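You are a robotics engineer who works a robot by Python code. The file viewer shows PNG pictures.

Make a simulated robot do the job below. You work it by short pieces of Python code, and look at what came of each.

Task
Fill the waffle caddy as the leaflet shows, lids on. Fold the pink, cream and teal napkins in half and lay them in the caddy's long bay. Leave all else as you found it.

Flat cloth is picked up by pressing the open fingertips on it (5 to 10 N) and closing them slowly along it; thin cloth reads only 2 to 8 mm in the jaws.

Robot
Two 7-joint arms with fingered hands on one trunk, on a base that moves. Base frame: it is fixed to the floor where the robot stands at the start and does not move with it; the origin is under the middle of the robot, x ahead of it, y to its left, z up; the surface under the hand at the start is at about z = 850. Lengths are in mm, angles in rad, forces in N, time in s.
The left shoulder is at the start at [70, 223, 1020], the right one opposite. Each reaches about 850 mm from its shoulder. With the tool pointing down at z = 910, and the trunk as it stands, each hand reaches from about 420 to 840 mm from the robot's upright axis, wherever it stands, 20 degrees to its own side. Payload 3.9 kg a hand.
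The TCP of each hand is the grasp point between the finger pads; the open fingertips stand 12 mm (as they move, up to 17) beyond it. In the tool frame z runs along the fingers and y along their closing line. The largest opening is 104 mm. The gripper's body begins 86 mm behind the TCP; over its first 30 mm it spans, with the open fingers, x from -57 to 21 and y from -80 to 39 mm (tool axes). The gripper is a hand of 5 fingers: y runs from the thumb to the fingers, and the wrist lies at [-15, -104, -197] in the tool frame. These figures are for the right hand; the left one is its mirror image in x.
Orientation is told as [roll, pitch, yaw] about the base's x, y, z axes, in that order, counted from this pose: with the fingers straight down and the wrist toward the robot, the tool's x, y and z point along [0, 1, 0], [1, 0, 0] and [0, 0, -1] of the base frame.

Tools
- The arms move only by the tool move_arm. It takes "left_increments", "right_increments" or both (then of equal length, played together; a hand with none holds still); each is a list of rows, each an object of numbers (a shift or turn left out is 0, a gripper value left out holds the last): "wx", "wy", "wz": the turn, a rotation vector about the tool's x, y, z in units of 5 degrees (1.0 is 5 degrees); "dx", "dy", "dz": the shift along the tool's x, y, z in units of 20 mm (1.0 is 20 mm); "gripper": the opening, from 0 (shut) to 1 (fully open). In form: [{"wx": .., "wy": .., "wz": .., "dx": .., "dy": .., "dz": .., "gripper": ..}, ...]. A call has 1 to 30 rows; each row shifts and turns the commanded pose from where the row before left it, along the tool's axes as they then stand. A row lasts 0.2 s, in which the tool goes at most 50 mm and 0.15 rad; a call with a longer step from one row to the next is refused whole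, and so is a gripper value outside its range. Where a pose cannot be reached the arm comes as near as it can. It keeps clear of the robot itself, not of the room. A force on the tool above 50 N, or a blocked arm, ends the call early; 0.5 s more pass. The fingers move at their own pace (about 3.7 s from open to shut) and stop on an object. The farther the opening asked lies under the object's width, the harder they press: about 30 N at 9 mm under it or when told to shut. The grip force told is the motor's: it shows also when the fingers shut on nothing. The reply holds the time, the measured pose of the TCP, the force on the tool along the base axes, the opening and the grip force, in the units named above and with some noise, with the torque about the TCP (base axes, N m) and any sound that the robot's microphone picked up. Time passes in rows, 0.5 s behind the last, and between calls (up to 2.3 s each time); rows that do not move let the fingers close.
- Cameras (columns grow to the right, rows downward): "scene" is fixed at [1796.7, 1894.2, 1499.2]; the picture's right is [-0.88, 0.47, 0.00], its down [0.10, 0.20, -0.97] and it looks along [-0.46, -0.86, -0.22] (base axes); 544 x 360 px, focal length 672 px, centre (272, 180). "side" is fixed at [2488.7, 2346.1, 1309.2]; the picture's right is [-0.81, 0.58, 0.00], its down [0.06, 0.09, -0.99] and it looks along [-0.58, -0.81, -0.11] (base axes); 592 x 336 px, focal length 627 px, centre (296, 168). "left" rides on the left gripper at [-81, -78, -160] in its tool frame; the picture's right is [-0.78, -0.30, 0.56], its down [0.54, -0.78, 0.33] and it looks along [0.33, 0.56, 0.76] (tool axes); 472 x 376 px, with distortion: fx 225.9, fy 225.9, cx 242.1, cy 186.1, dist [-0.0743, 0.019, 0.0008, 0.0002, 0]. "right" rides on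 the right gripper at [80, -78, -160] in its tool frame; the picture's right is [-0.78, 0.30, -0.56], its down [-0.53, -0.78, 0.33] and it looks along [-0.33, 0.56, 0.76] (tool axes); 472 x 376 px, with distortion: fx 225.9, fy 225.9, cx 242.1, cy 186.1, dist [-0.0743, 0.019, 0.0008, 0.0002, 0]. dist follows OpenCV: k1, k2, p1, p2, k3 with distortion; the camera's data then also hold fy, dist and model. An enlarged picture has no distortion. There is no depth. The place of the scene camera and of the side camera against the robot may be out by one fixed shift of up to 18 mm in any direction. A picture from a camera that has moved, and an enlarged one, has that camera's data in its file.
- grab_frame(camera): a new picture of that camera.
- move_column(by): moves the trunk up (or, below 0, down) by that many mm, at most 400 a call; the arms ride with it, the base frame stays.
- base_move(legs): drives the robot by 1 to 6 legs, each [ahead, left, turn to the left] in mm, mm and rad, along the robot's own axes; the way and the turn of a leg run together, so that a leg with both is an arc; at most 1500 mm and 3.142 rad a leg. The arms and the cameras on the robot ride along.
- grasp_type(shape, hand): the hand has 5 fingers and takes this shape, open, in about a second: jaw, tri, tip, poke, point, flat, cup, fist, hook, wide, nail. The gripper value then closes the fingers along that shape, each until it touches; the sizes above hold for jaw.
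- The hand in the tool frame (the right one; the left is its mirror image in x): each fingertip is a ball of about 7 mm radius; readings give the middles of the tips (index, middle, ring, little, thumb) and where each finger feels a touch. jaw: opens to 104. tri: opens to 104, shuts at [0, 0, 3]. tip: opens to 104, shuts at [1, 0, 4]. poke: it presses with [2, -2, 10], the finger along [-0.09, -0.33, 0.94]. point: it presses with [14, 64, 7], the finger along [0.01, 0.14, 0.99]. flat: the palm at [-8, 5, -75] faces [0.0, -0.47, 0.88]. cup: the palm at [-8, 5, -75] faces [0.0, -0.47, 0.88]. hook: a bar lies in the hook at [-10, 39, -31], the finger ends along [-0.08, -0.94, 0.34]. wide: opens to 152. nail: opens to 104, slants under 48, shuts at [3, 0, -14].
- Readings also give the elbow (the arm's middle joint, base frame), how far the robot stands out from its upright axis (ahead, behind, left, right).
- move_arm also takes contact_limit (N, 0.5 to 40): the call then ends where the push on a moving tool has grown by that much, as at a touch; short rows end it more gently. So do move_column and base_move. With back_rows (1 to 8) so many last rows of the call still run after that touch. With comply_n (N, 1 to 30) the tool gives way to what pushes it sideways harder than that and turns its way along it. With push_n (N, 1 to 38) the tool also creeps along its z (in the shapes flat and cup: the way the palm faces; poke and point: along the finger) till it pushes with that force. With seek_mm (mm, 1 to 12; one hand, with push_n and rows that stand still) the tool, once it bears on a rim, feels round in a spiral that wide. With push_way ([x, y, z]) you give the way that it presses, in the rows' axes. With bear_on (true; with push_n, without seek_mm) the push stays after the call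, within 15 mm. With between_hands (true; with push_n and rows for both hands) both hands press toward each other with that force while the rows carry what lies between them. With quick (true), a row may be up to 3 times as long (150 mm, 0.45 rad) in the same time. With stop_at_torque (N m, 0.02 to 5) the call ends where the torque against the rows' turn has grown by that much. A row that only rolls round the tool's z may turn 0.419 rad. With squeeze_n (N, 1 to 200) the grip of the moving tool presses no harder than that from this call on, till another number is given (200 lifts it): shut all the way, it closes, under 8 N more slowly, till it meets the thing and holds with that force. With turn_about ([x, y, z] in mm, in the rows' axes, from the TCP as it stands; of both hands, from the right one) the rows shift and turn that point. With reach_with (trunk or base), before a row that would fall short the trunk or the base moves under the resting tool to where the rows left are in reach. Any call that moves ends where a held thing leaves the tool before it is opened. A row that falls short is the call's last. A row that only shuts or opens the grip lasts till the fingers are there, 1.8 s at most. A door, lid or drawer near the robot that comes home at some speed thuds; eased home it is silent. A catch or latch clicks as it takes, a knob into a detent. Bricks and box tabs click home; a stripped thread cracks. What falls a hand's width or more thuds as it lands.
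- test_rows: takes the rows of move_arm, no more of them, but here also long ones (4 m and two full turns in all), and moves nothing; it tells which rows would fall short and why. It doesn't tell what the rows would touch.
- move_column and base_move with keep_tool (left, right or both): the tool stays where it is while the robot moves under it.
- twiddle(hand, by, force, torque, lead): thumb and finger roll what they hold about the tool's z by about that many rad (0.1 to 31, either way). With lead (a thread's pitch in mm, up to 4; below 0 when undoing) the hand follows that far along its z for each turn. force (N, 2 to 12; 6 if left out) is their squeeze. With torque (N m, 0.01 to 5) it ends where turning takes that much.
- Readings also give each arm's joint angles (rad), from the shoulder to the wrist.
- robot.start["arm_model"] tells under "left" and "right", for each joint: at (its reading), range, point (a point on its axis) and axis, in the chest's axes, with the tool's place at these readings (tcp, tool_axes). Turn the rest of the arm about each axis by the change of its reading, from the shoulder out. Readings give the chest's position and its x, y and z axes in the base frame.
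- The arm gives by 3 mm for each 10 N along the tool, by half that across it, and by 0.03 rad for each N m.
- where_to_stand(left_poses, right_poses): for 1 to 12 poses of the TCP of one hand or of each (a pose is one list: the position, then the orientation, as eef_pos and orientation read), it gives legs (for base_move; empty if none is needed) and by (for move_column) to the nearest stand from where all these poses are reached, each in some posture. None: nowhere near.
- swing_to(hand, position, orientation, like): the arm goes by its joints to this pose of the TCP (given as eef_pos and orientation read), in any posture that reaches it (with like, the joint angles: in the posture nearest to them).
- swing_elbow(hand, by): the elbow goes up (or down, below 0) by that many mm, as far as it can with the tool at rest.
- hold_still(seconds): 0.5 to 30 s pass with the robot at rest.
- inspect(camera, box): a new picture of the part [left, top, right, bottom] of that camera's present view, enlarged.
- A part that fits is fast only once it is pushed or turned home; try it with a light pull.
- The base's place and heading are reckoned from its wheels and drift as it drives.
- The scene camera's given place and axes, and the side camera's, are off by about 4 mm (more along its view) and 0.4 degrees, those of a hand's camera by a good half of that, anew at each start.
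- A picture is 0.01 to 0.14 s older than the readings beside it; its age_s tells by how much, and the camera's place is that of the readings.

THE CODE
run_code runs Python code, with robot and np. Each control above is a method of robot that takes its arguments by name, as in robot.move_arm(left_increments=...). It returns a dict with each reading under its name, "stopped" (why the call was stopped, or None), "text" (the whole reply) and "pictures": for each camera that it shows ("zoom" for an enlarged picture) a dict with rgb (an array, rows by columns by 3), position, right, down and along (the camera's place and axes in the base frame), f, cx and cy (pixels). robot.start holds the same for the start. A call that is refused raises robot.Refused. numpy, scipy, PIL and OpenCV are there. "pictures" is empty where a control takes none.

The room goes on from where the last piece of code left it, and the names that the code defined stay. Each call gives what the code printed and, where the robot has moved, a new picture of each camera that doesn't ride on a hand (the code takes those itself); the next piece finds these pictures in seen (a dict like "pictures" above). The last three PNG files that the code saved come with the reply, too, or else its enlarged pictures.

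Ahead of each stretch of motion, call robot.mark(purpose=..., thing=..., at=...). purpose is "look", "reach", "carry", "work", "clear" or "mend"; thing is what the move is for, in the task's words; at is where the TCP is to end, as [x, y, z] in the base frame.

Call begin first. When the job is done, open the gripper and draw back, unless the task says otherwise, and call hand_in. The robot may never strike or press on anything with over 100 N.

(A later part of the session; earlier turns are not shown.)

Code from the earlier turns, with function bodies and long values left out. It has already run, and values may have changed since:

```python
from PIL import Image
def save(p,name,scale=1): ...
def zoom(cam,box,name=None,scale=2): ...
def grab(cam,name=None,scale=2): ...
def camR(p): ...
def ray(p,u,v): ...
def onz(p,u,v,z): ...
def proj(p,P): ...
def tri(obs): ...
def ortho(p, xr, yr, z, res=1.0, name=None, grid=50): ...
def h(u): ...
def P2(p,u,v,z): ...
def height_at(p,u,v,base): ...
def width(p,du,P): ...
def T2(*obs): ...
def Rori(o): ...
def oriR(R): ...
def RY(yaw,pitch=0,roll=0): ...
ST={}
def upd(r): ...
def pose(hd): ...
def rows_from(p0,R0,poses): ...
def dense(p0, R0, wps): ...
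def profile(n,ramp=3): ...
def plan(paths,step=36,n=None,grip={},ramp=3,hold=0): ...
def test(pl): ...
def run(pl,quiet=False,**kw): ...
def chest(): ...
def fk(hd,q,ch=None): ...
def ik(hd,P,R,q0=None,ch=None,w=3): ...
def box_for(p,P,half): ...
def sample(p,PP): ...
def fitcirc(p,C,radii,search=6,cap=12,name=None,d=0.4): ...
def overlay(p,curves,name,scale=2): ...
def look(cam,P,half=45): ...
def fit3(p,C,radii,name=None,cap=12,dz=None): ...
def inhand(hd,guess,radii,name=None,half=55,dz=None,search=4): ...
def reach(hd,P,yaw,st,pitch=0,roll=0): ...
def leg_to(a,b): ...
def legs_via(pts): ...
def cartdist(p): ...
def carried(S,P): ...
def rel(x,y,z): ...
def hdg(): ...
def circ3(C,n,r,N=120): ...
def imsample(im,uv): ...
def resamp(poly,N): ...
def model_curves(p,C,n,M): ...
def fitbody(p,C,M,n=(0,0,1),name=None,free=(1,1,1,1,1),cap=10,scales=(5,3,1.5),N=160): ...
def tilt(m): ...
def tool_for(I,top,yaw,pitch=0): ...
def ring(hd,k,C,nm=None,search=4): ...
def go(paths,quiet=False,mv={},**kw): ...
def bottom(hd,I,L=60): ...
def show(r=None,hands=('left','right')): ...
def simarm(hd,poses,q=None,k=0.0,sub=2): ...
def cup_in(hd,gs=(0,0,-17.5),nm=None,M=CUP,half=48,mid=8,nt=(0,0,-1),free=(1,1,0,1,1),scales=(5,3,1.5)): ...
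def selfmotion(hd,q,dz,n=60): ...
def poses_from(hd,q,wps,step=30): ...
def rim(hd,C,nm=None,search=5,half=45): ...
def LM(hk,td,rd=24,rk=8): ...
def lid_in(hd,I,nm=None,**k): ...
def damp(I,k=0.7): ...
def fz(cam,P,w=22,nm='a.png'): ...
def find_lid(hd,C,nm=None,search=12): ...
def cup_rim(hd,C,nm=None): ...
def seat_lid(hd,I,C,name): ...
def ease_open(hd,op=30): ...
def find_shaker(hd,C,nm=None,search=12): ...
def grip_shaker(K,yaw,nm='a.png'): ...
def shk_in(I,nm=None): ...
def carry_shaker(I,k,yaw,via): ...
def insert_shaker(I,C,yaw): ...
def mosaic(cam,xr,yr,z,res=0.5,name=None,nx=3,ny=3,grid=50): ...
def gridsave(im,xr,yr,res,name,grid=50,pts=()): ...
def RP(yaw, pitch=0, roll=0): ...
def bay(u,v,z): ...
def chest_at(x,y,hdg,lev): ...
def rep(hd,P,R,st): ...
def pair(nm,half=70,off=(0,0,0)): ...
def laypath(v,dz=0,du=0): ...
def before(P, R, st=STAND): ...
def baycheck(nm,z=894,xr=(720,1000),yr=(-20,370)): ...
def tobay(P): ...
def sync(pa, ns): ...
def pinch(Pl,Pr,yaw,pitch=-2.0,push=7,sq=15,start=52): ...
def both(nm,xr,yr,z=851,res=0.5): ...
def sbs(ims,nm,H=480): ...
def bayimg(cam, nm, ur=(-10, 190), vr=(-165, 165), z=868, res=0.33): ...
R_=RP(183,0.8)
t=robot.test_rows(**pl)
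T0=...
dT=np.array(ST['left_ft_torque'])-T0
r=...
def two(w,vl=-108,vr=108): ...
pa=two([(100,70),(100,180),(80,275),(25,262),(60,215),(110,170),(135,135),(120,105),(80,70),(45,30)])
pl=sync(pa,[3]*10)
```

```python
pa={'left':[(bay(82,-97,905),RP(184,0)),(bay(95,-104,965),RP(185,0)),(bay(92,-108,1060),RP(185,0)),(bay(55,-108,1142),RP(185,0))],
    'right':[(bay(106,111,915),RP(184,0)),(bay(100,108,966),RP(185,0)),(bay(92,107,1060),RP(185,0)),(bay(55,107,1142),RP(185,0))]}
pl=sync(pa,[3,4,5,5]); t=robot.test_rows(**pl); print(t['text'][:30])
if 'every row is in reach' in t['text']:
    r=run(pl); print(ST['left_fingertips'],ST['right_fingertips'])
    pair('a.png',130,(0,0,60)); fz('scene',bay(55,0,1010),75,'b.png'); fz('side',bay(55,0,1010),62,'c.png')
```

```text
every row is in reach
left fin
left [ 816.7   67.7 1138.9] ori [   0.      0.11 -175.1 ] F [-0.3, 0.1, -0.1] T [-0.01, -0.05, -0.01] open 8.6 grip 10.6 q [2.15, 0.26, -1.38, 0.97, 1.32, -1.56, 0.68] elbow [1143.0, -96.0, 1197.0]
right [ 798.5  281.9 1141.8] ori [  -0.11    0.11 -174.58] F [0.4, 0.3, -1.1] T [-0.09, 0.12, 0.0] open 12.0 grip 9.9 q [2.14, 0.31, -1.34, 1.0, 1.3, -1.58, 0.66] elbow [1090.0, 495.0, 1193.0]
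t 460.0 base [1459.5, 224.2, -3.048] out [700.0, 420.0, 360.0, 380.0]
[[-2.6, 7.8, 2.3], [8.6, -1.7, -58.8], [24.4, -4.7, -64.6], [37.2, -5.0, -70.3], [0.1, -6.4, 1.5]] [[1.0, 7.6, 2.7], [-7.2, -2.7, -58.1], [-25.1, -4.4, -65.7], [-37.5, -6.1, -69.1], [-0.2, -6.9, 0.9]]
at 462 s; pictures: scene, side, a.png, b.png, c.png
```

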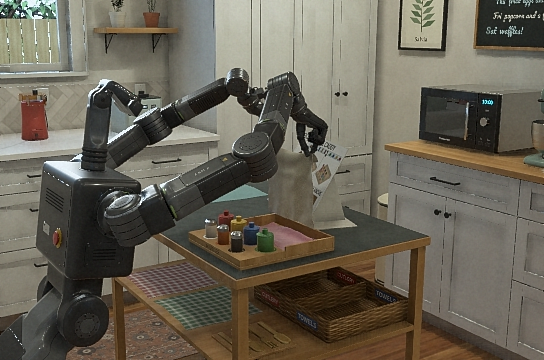

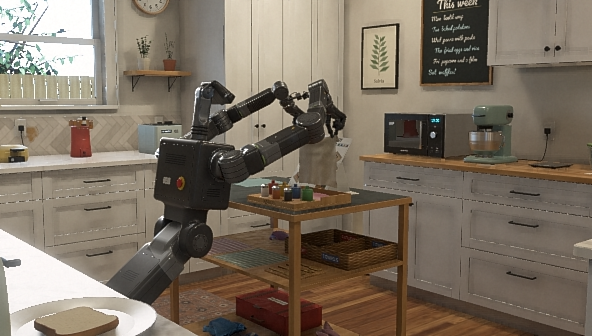

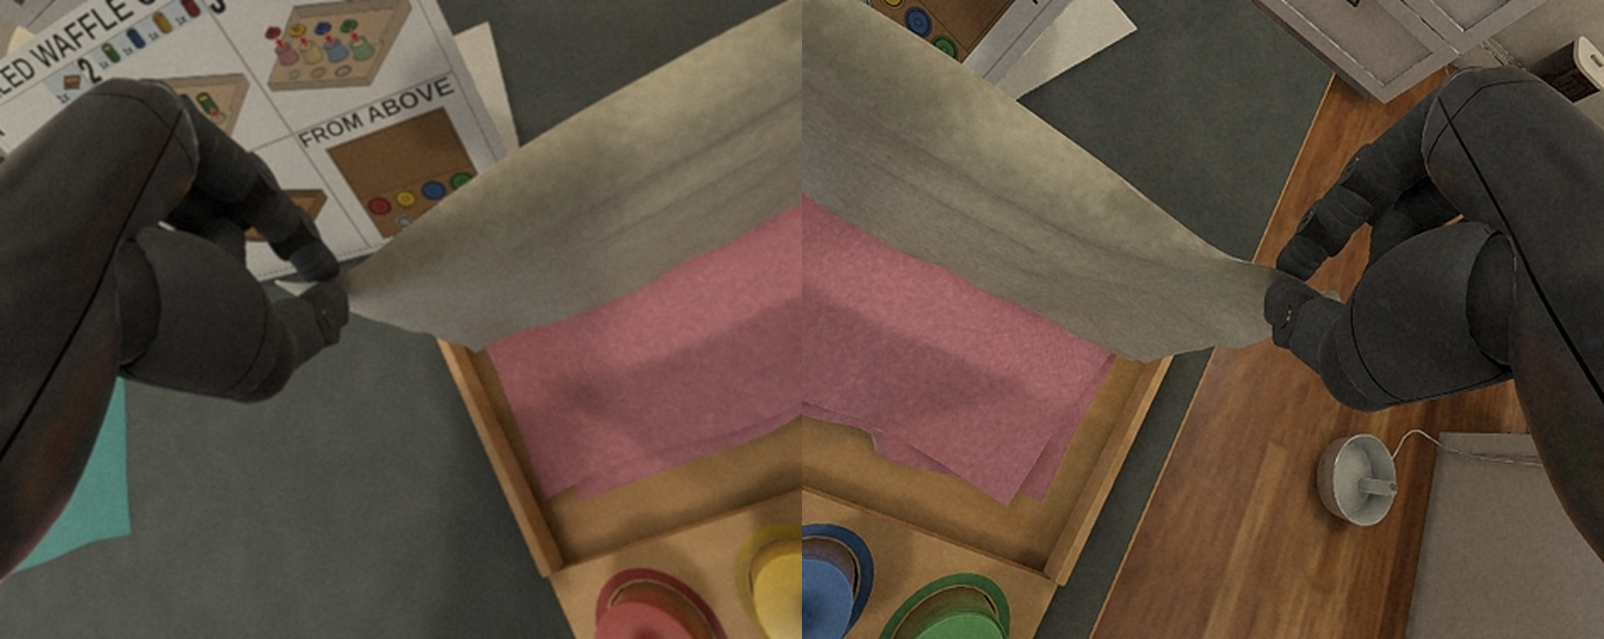

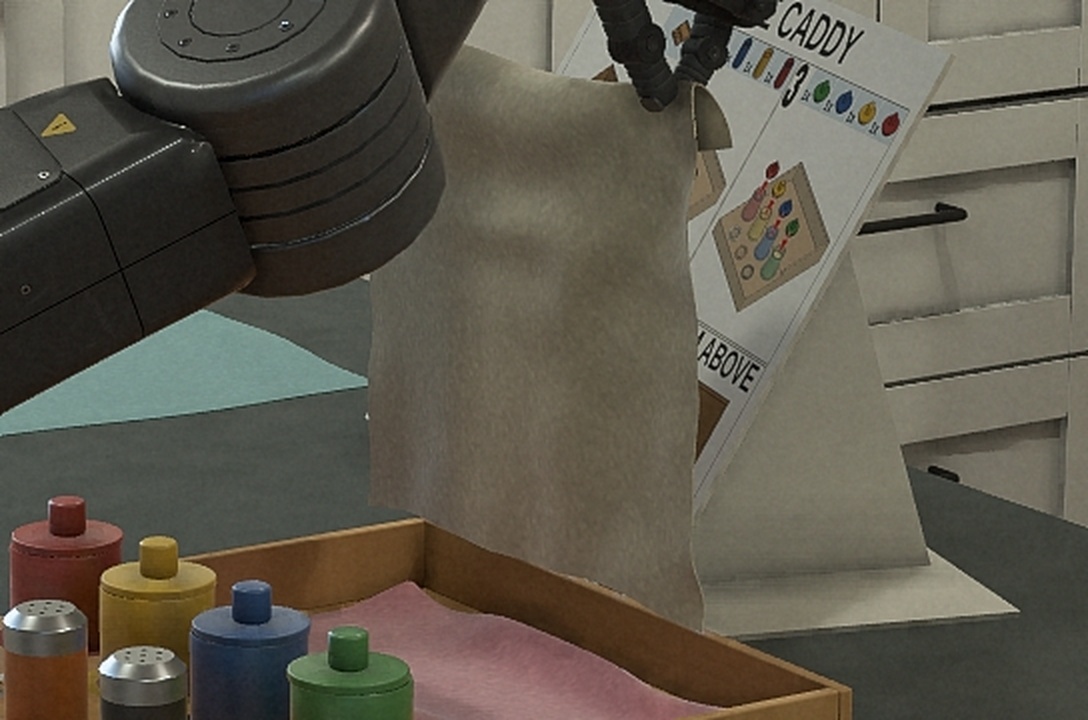

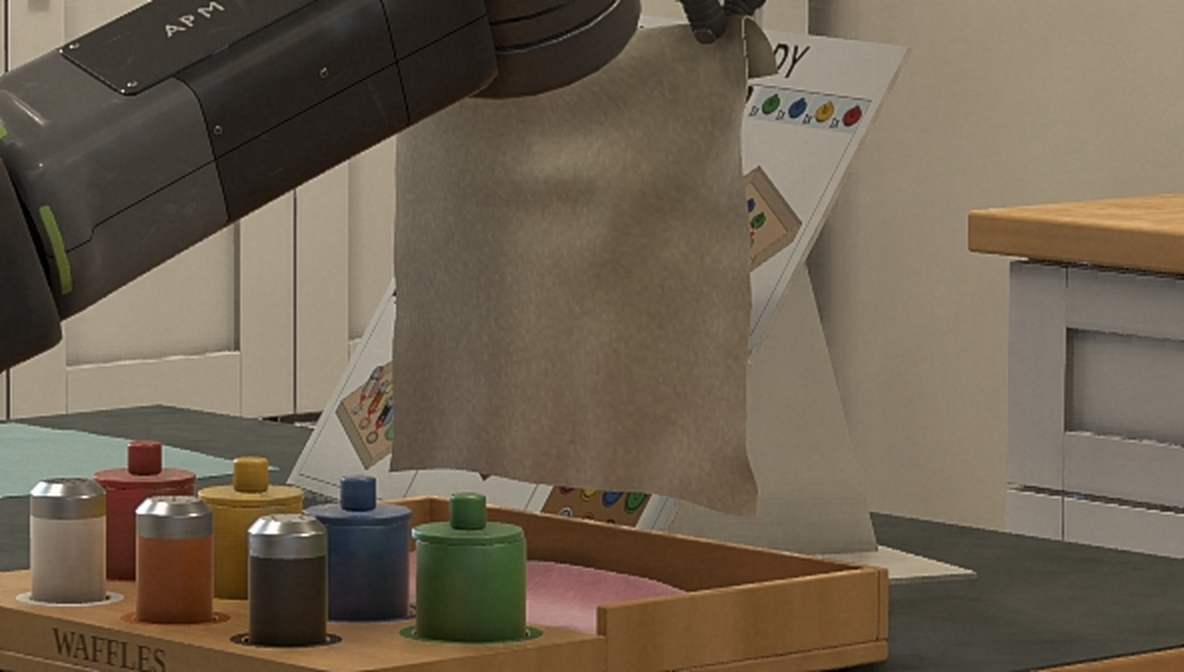

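```python
Pl,Rl=pose('left'); Pr,Rr=pose('right')
A=look('left',Pl+Rl@np.array([0,0,60.]),130); B=look('right',Pr+Rr@np.array([0,0,60.]),130)
print(tobay(P2(A,478/0.85,350/0.85,908-2.5)),tobay(P2(B,(1147-802)/0.85,362/0.85,911+2.7)),tobay(P2(A,660/0.85,280/0.85,910)),tobay(P2(B,(940-802)/0.85,268/0.85,910)),tobay(Pl),tobay(Pr))
```

```text
[  43.2 -128.8   43.5] [ 47.8 138.9  51.7] [ 54.8 -11.3  48. ] [51.5  1.2 48. ] [  54.7 -108.8  276.9] [ 55.6 106.1 279.8]
at 465 s; pictures: 1094_zoom.png, 1096_zoom.png
```

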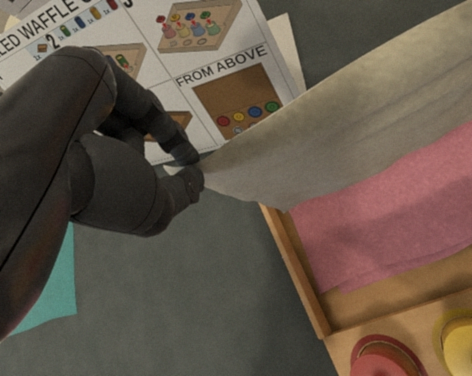

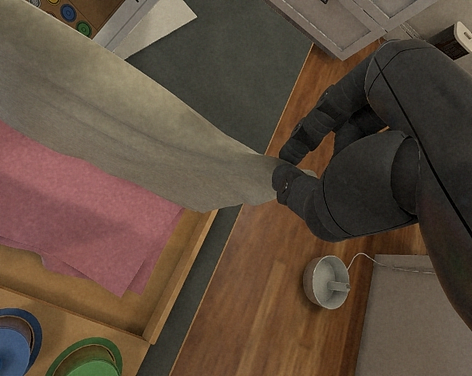

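```python
robot.mark(purpose='work',thing='cream napkin',at=bay(50,-4,885).tolist())
pa=two([(30,264),(22,249),(31,238),(47,223),(73,200),(103,170),(133,140),(154,116)],-112,103)
pl=sync(pa,[3,2,1,1,2,2,2,3]); t=robot.test_rows(**pl); print(t['text'][:30])
if 'every row is in reach' in t['text']:
    r=run(pl); pair('a.png',150,(0,20,60)); fz('scene',bay(90,0,920),60,'b.png'); fz('side',bay(90,0,920),50,'c.png')
```

```text
every row is in reach
left fin
left [916.   73.1 977.9] ori [   0.     0.  -175.1] F [-0.6, 0.3, 0.1] T [-0.03, -0.1, 0.0] open 7.3 grip 10.2 q [1.93, 0.59, -1.47, 1.79, 1.18, -1.5, 1.19] elbow [1167.0, -195.0, 1122.0]
right [895.5 287.2 977.9] ori [   0.    -0.4 -175.1] F [0.3, 0.3, -0.7] T [-0.09, 0.09, 0.01] open 12.0 grip 9.3 q [1.9, 0.63, -1.43, 1.81, 1.16, -1.52, 1.18] elbow [1099.0, 592.0, 1113.0]
t 469.0 base [1459.5, 224.2, -3.048] out [600.0, 420.0, 450.0, 470.0]
at 471 s; pictures: scene, side, a.png, b.png, c.png
```

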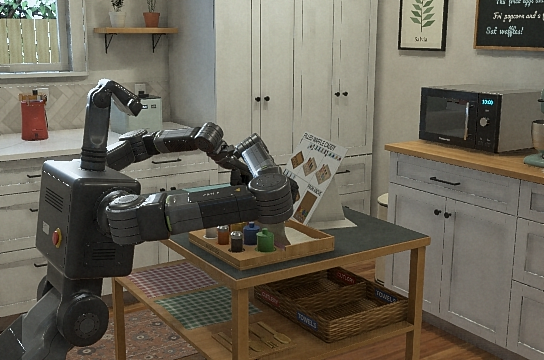

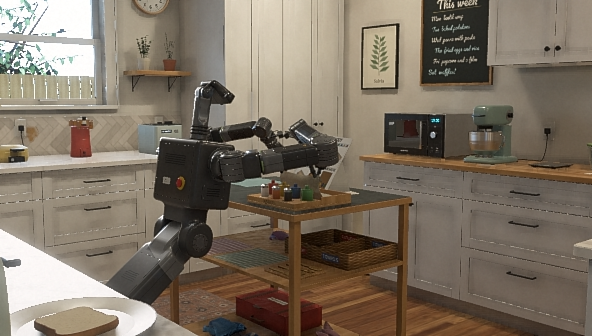

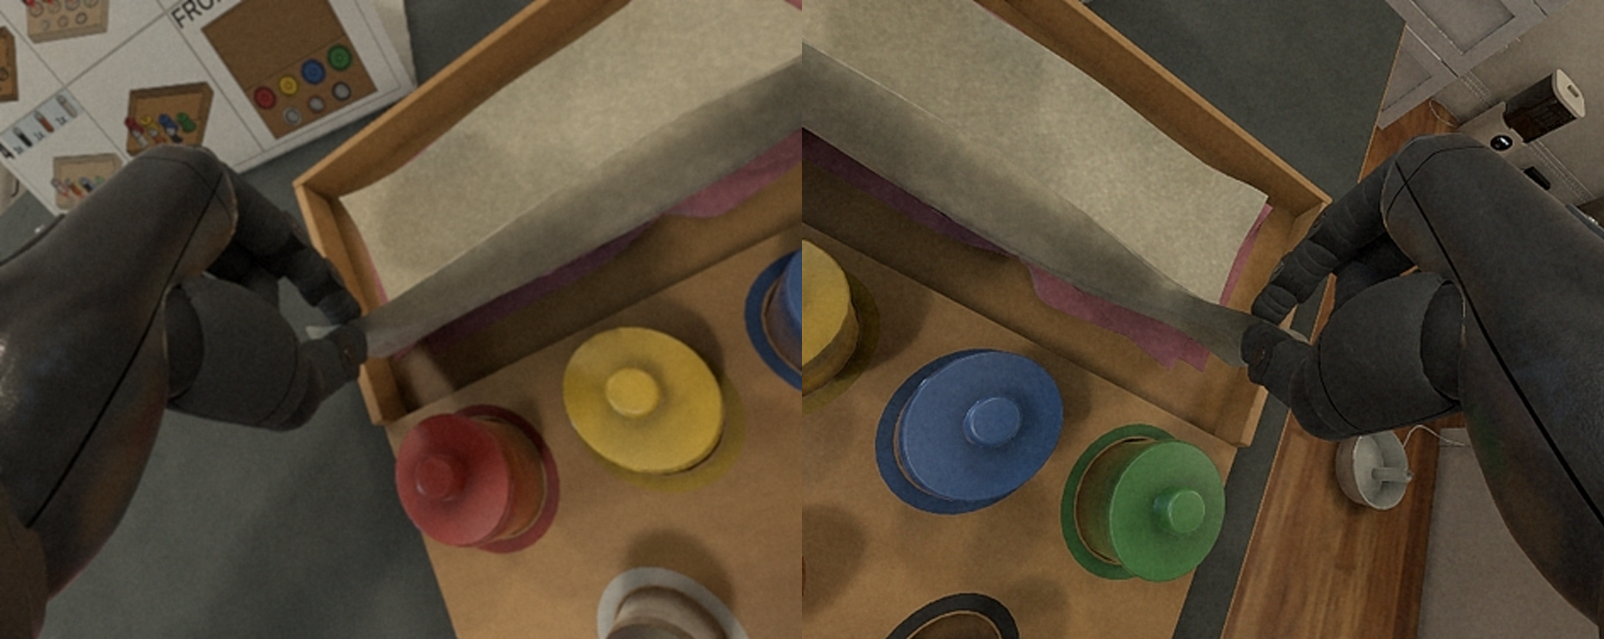

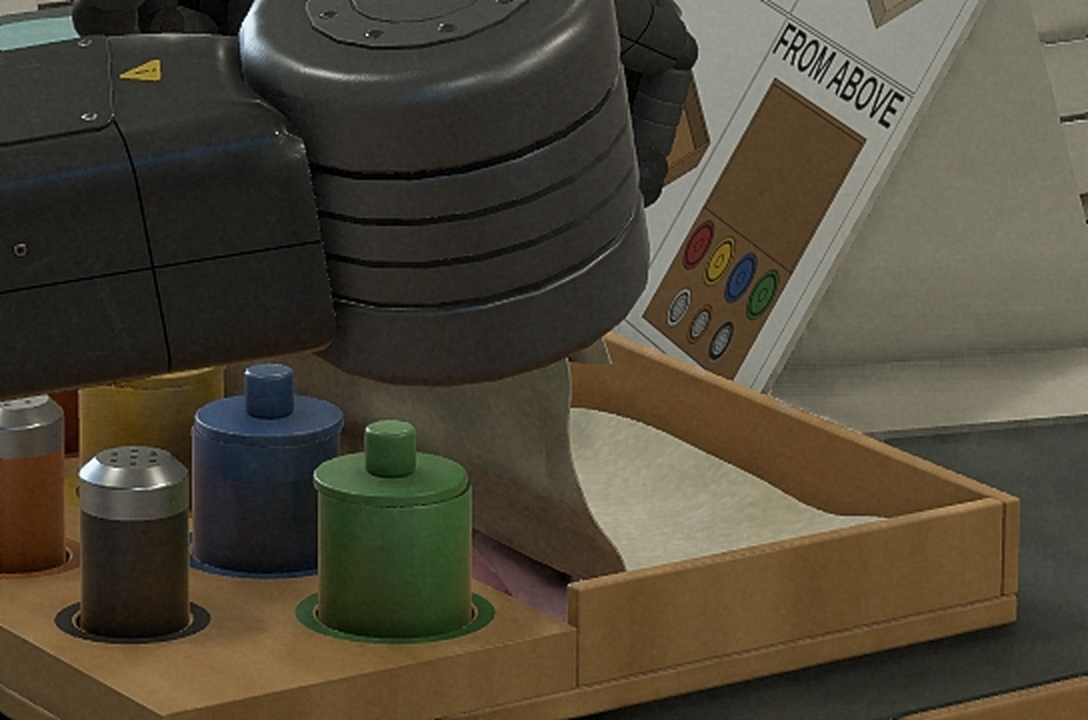

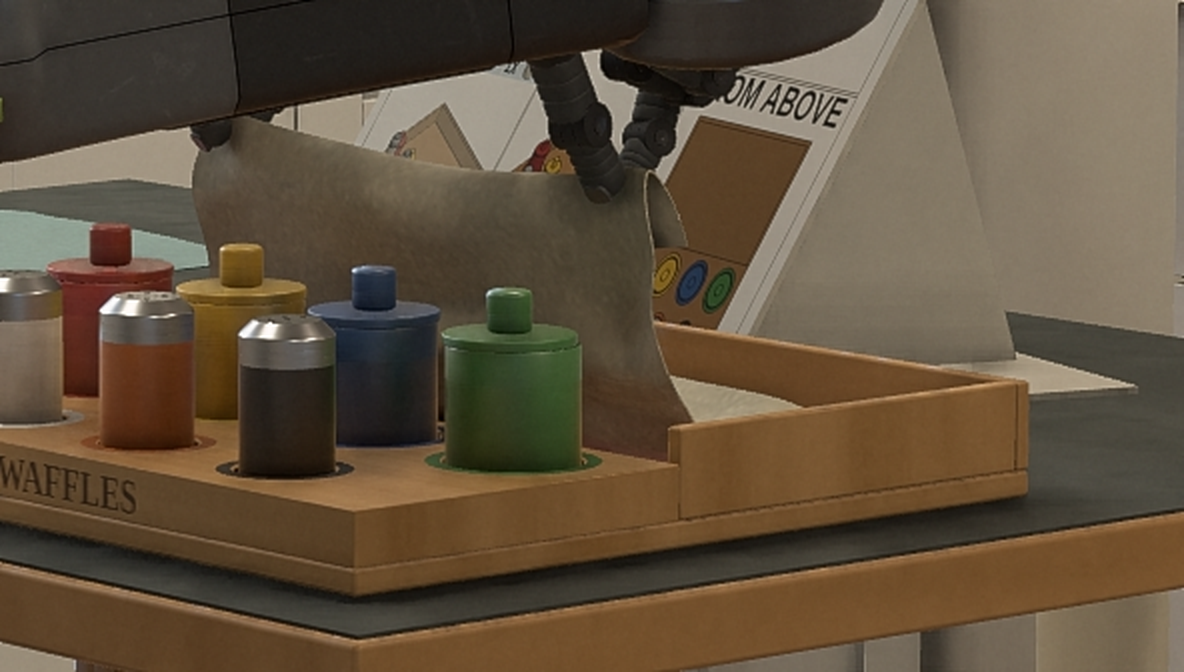

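```python
Pl,Rl=pose('left'); Pr,Rr=pose('right')
A=look('left',Pl+Rl@np.array([0,20,60.]),150); B=look('right',Pr+Rr@np.array([0,20,60.]),150)
s=1.7
print('L corner',tobay(P2(A,341/0.85,197/0.85,878-2.5)),'R corner',tobay(P2(B,(1267-802)/0.85,198/0.85,874+2.7)),tobay(P2(A,520/0.85,63/0.85,877-2.5)),tobay(P2(B,(1100-802)/0.85,80/0.85,877+2.7)))
pa=two([(150,102),(126,90),(98,76),(72,62),(55,50)],-112,103)
pl=sync(pa,[2,2,2,2,3]); t=robot.test_rows(**pl); print(t['text'][:30])
if 'every row is in reach' in t['text']:
    r=run(pl); pair('a.png',130,(0,-20,30)); fz('scene',bay(70,0,895),52,'b.png'); fz('side',bay(70,40,895),36,'c.png')
```

```text
L corner [  17.7 -131.8   13.5] R corner [ 17.5 123.2  14.7] [14.   8.8 12.5] [20.3 -6.  17.7]
every row is in reach
left fin
left [817.5  64.6 911.6] ori [   0.11    0.11 -175.1 ] F [-0.5, 0.2, 0.0] T [-0.01, -0.07, 0.0] open 7.3 grip 9.8 q [1.8, 0.45, -1.53, 1.4, 1.09, -1.28, 1.0] elbow [1136.9, -157.0, 1085.0]
right [798.5 278.5 911.2] ori [   0.29    0.11 -175.1 ] F [0.5, 0.5, -0.3] T [-0.04, 0.07, 0.0] open 12.0 grip 10.3 q [1.78, 0.5, -1.49, 1.43, 1.07, -1.3, 0.99] elbow [1076.9, 551.0, 1077.0]
t 477.0 base [1459.5, 224.2, -3.048] out [700.0, 420.0, 420.0, 430.0]
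at 477 s; pictures: scene, side, a.png, b.png, c.png
```

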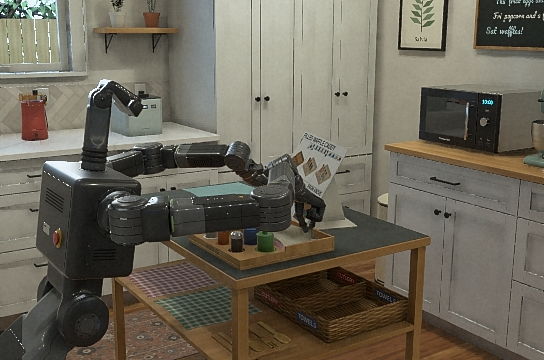

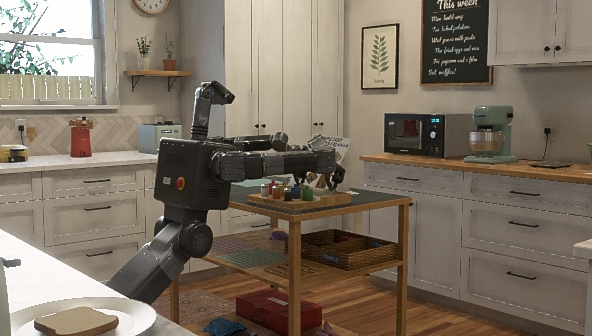

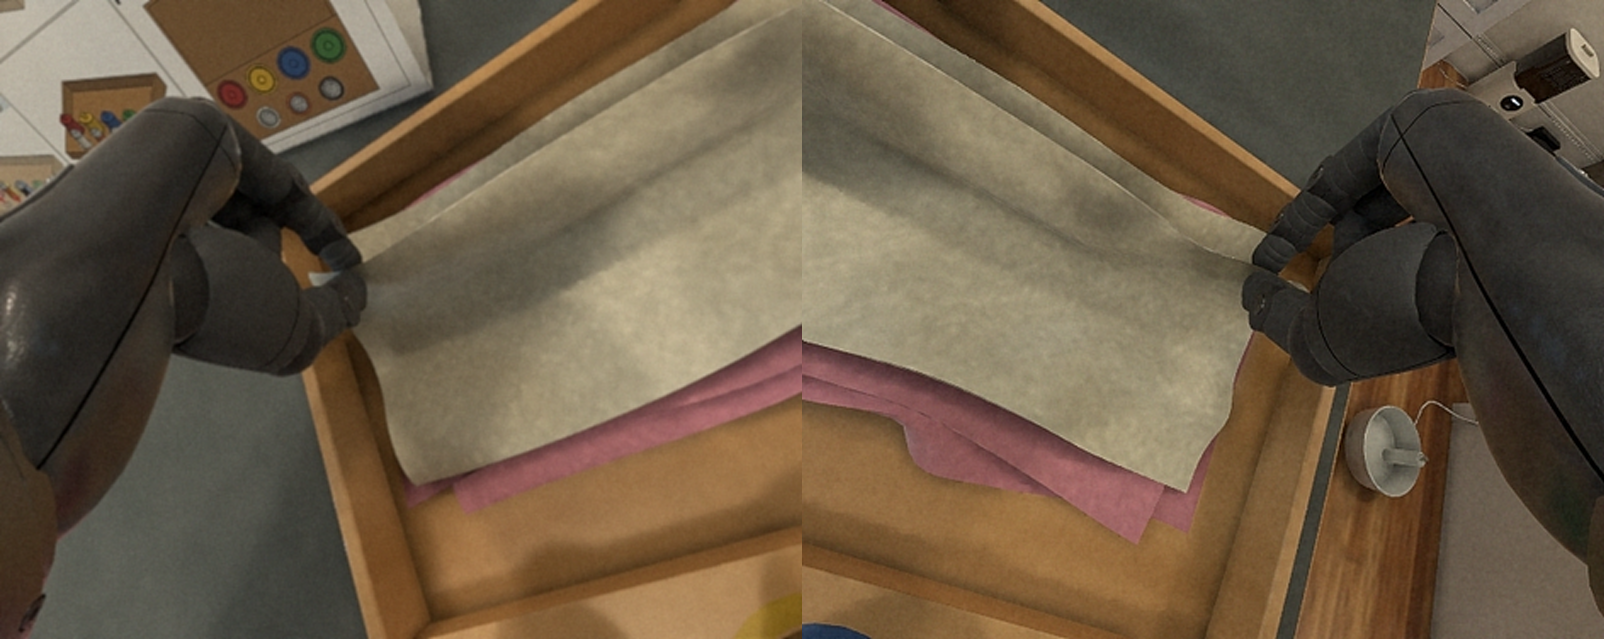

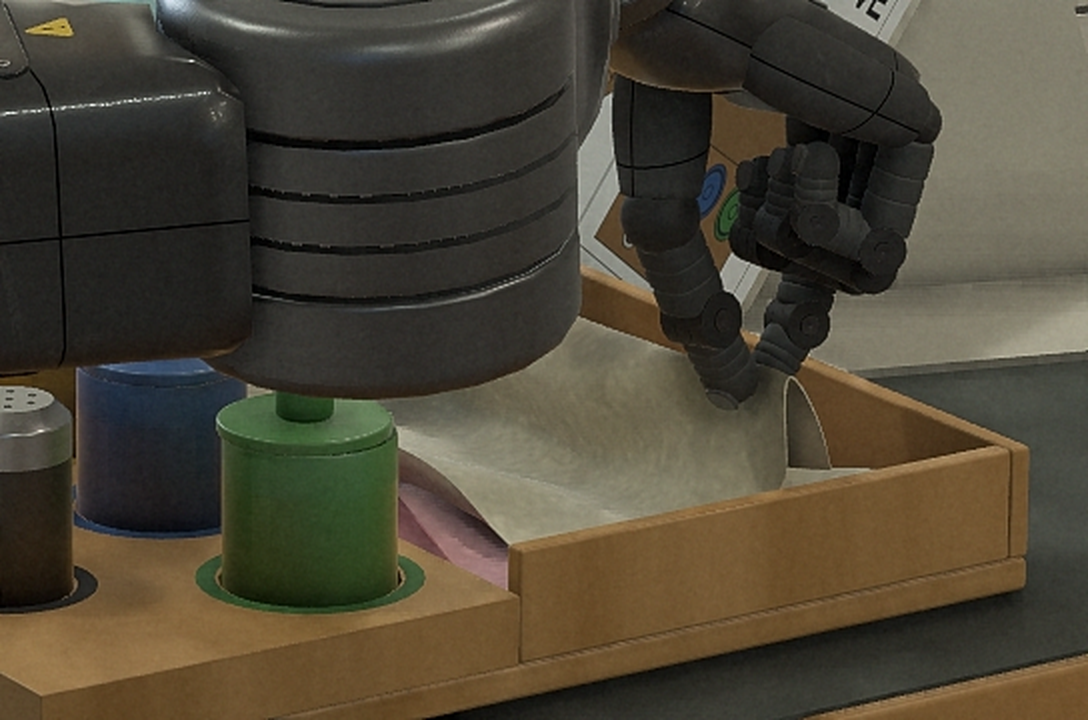

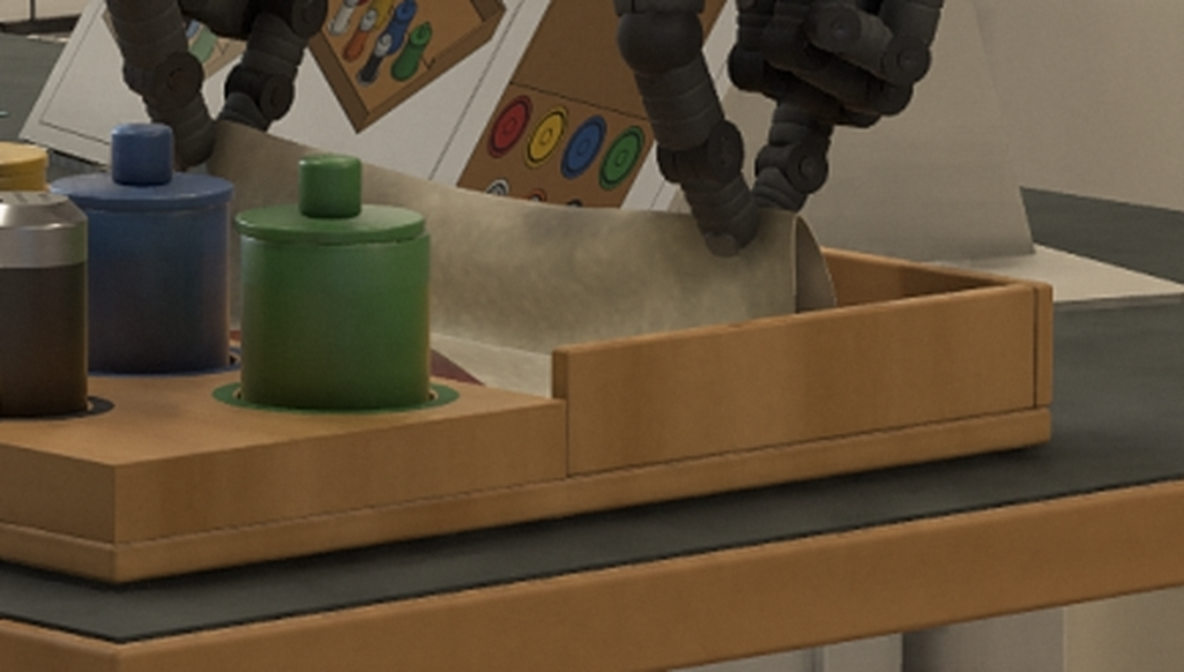

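```python
pa={'left':[(bay(51,-112,912),RY(185),30),(bay(50,-112,912),RY(185),30)],'right':[(bay(51,103,912),RY(185),30),(bay(50,103,912),RY(185),30)]}
pl=sync(pa,[2,4]); r=run(pl); print(ST['left_fingertips'],ST['right_fingertips'])
pair('a.png',110,(0,-20,30)); fz('scene',bay(70,0,895),52,'b.png')
Image.fromarray(np.vstack([bayimg('left',None,res=0.4),bayimg('right',None,res=0.4)])).save('c.png')
```

```text
left [812.3  64.2 912.2] ori [   0.     0.  -175.1] F [-0.3, 0.2, 0.1] T [-0.02, -0.05, 0.0] open 29.9 grip 0.0 q [1.8, 0.44, -1.53, 1.38, 1.09, -1.28, 0.99] elbow [1136.0, -154.0, 1085.0]
right [793.  278.4 912.7] ori [  -0.4    0.  -175.1] F [0.4, 0.1, -0.6] T [-0.03, 0.09, -0.02] open 29.4 grip 0.0 q [1.78, 0.48, -1.49, 1.4, 1.07, -1.3, 0.97] elbow [1075.0, 546.0, 1079.0]
t 478.9 base [1459.5, 224.2, -3.048] out [710.0, 420.0, 410.0, 430.0]
[[0.1, 21.5, 3.9], [9.3, -3.9, -47.4], [24.8, -7.1, -56.8], [35.9, -8.1, -62.2], [0.4, -22.6, 2.6]] [[0.7, 23.0, 3.5], [-9.1, -4.2, -47.0], [-24.8, -7.1, -55.4], [-37.0, -7.8, -62.0], [-0.1, -23.1, 2.3]]
at 479 s; pictures: scene, side, a.png, b.png, c.png
```

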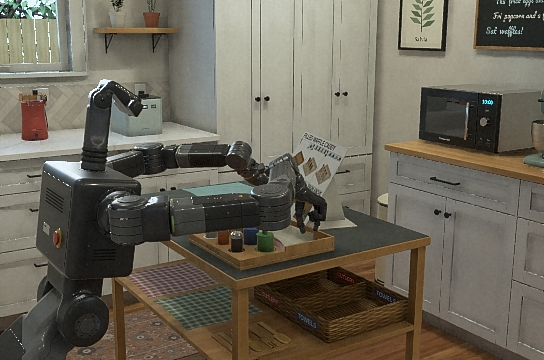

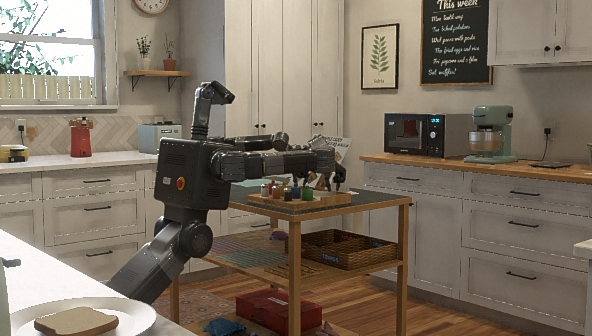

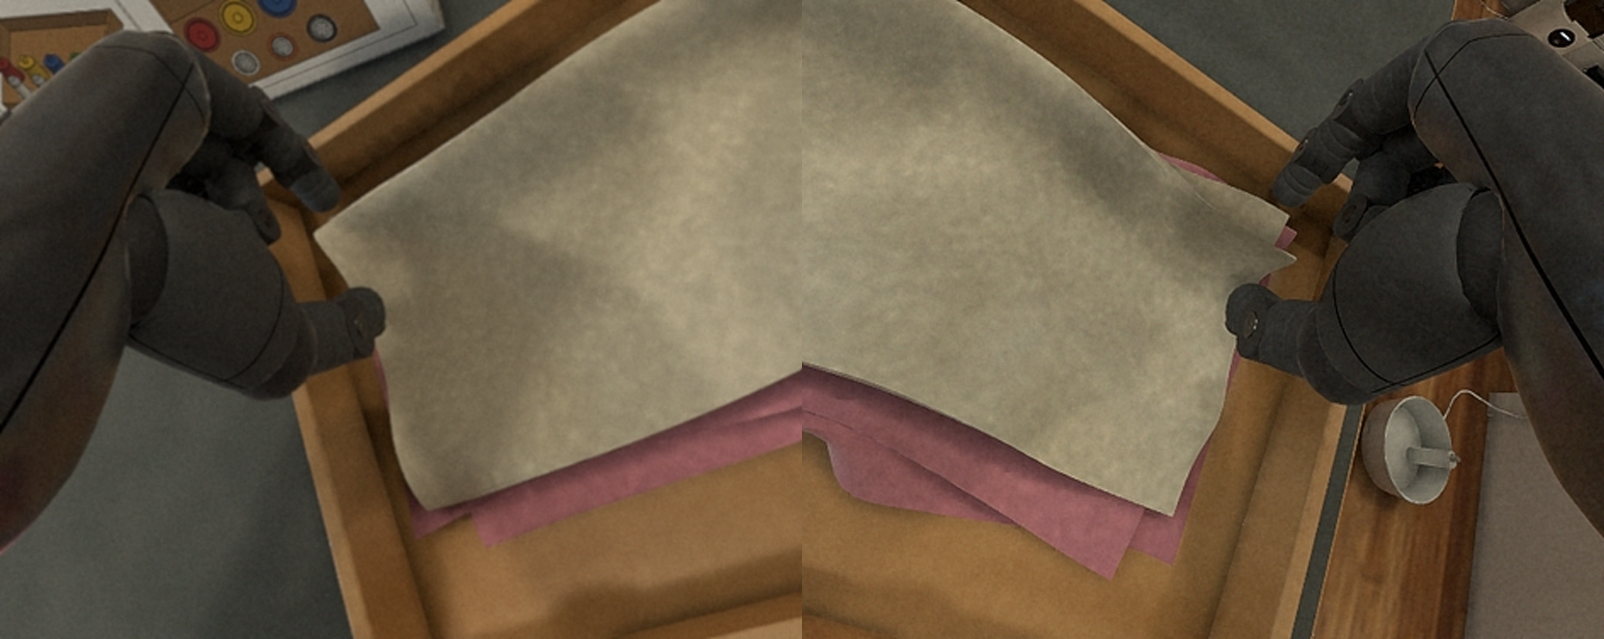

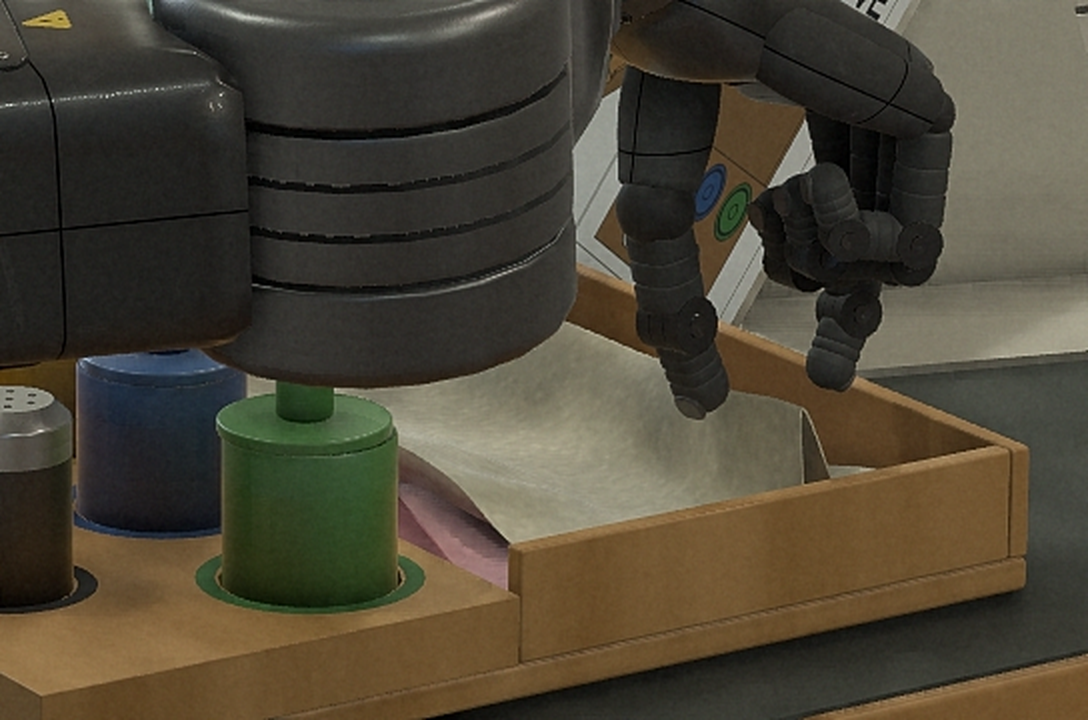

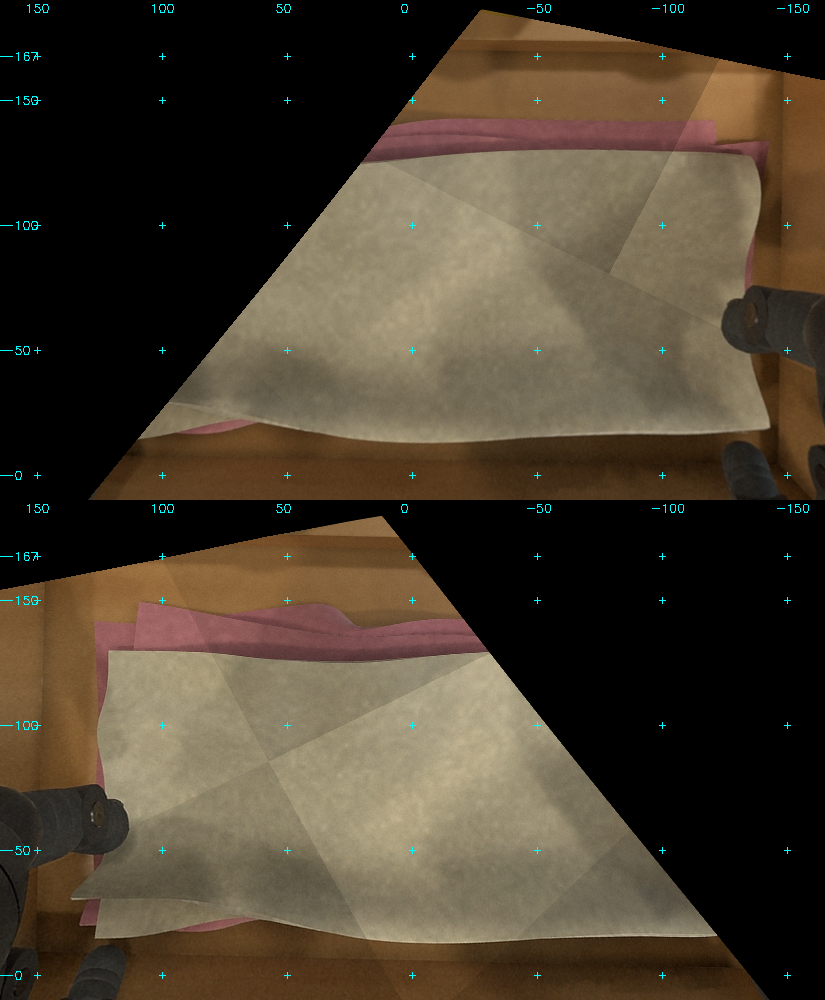

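```python
robot.mark(purpose='work',thing='cream napkin',at=bay(124,-4,877).tolist())
def two(w,vl=-108,vr=108):
    f=lambda v:[(bay(x[0],v,862+x[1]),RP(185,x[2] if len(x)>2 else 0),x[3] if len(x)>3 else None) for x in w]
    return {'left':f(vl),'right':f(vr)}
pl=sync(two([(58,62,0,22),(88,58,0,14),(96,24,0.5,14)],-110,101),[2,2,3]); t=robot.test_rows(**pl); print(t['text'][:30])
if 'every row is in reach' in t['text']:
    r=run(pl,quiet=True)
    rows=[dict()]*5+[dict(dy=-0.15)]+[dict(dy=-0.25)]*5+[dict(dy=-0.1)]
    r=upd(robot.move_arm(left_increments=rows,right_increments=rows,push_n=2.5)); show(r)
    pair('a.png',130,(0,40,0)); fz('scene',bay(70,0,895),52,'b.png')
    Image.fromarray(np.vstack([bayimg('left',None,res=0.4),bayimg('right',None,res=0.4)])).save('c.png')
```

```text
every row is in reach
left fin
left [887.8  72.9 874.6] ori [   0.11    0.11 -174.58] F [-0.5, 0.2, 0.3] T [-0.01, -0.08, 0.0] open 13.3 grip 6.2 q [1.75, 0.57, -1.57, 1.74, 0.99, -1.35, 1.24] elbow [1156.0, -189.0, 1069.0]
right [869.3 282.9 875.6] ori [   0.29    0.4  -174.98] F [-0.6, 0.1, 1.4] T [-0.08, 0.07, 0.0] open 16.6 grip 0.7 q [1.71, 0.62, -1.51, 1.76, 0.98, -1.36, 1.2] elbow [1092.0, 587.0, 1059.0]
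t 483.7 base [1459.5, 224.2, -3.048] out [620.0, 420.0, 440.0, 460.0]
at 484 s; pictures: scene, side, a.png, b.png, c.png
```

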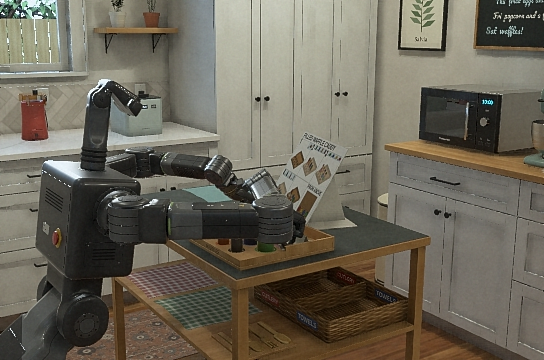

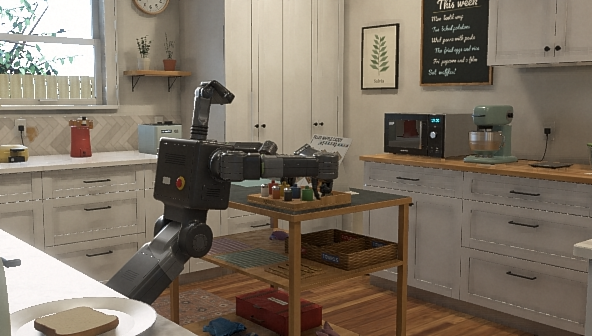

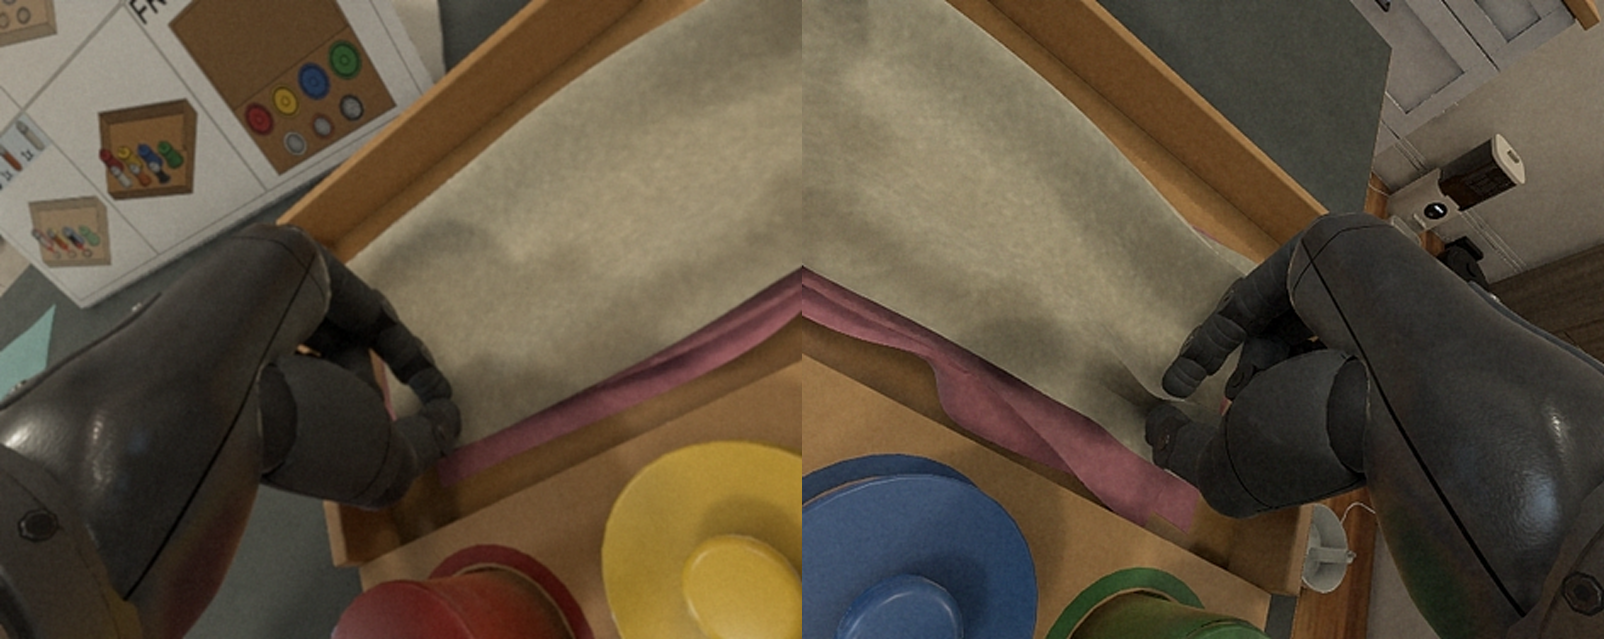

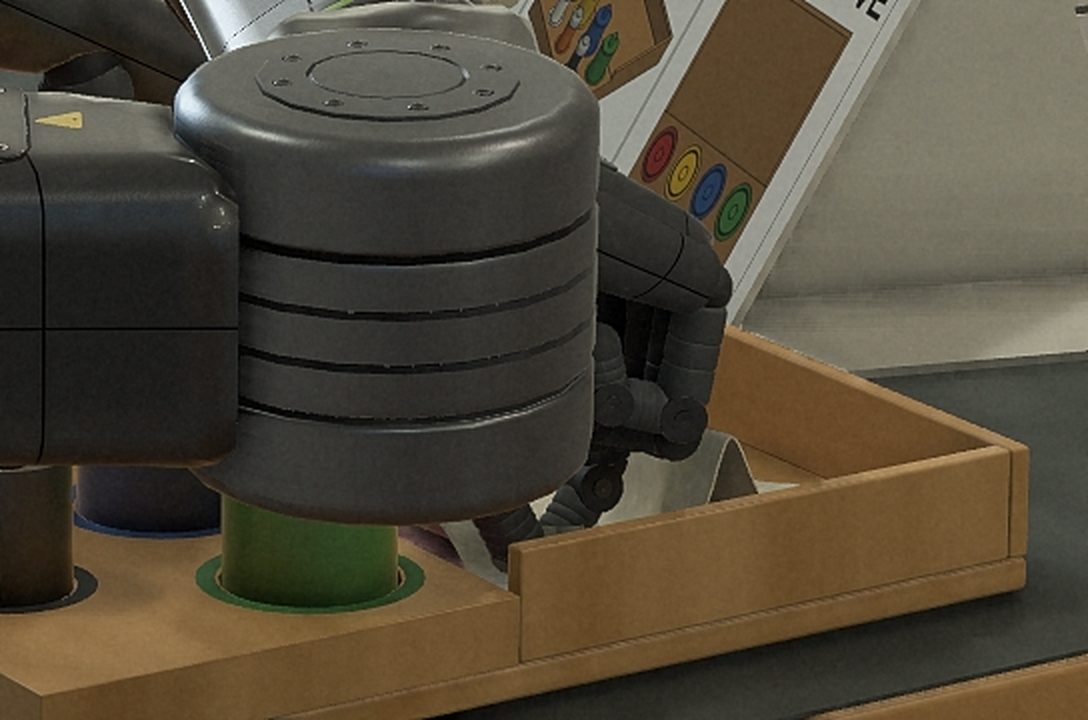

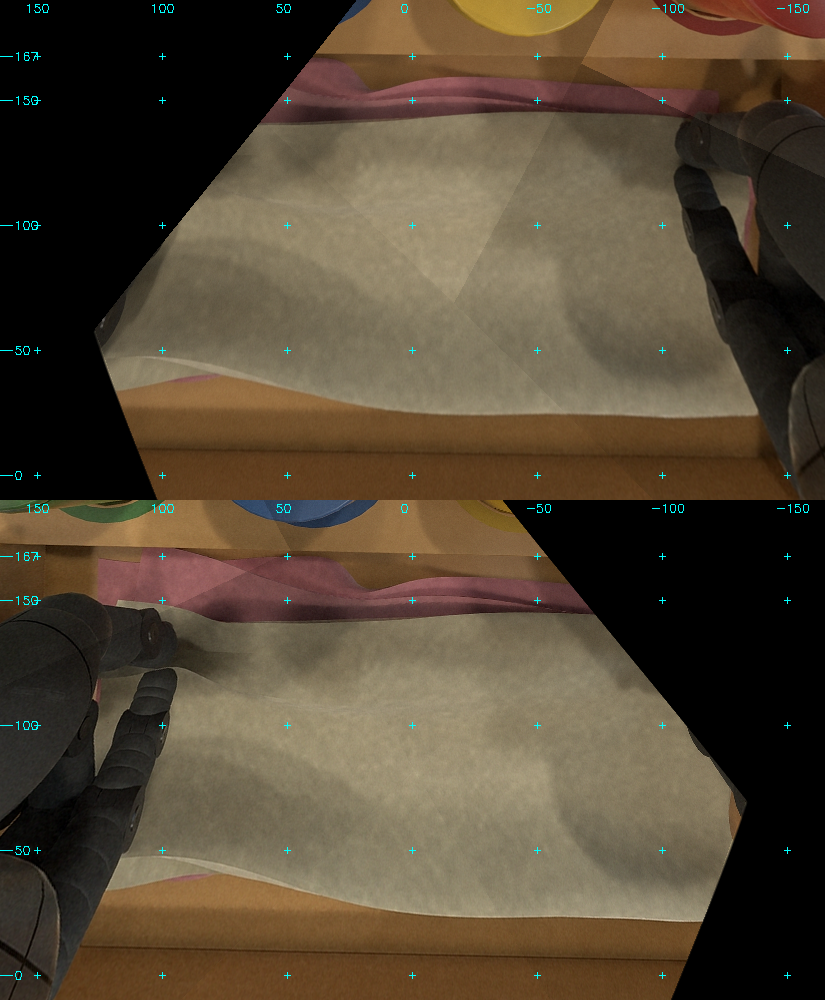

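```python
robot.mark(purpose='mend',thing='cream napkin',at=bay(70,-4,880).tolist())
pl=sync(two([(125,17,0,30),(122,30,0,34),(100,62,0,36),(66,68,0,36)],-110,101),[2,2,2,3]); t=robot.test_rows(**pl); print(t['text'][:30])
if 'every row is in reach' in t['text']:
    r=run(pl); print(ST['left_fingertips'],ST['right_fingertips'])
    pair('a.png',110,(0,0,45)); fz('scene',bay(70,0,895),52,'b.png')
    Image.fromarray(np.vstack([bayimg('left',None,res=0.4),bayimg('right',None,res=0.4)])).save('c.png')
```

```text
every row is in reach
left fin
left [827.6  68.2 930.6] ori [  -0.4    0.4 -175.1] F [-0.3, 0.0, -0.1] T [0.02, -0.02, -0.01] open 33.3 grip 0.0 q [1.83, 0.46, -1.51, 1.44, 1.12, -1.32, 1.01] elbow [1140.0, -160.0, 1094.0]
right [809.4 277.9 928.7] ori [   0.      0.11 -174.92] F [0.2, 0.3, -0.6] T [-0.04, 0.07, -0.01] open 36.1 grip 0.0 q [1.8, 0.51, -1.47, 1.47, 1.09, -1.34, 1.0] elbow [1079.0, 554.0, 1085.0]
t 486.9 base [1459.5, 224.2, -3.048] out [690.0, 420.0, 420.0, 430.0]
[[0.3, 25.4, 3.5], [8.5, -4.1, -48.5], [24.5, -6.7, -54.3], [37.5, -9.2, -60.8], [-0.2, -25.0, 2.6]] [[-1.1, 24.9, 3.9], [-9.1, -4.2, -47.0], [-25.2, -6.6, -56.1], [-37.0, -7.8, -62.0], [-0.2, -26.2, 3.2]]
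at 487 s; pictures: scene, side, a.png, b.png, c.png
```

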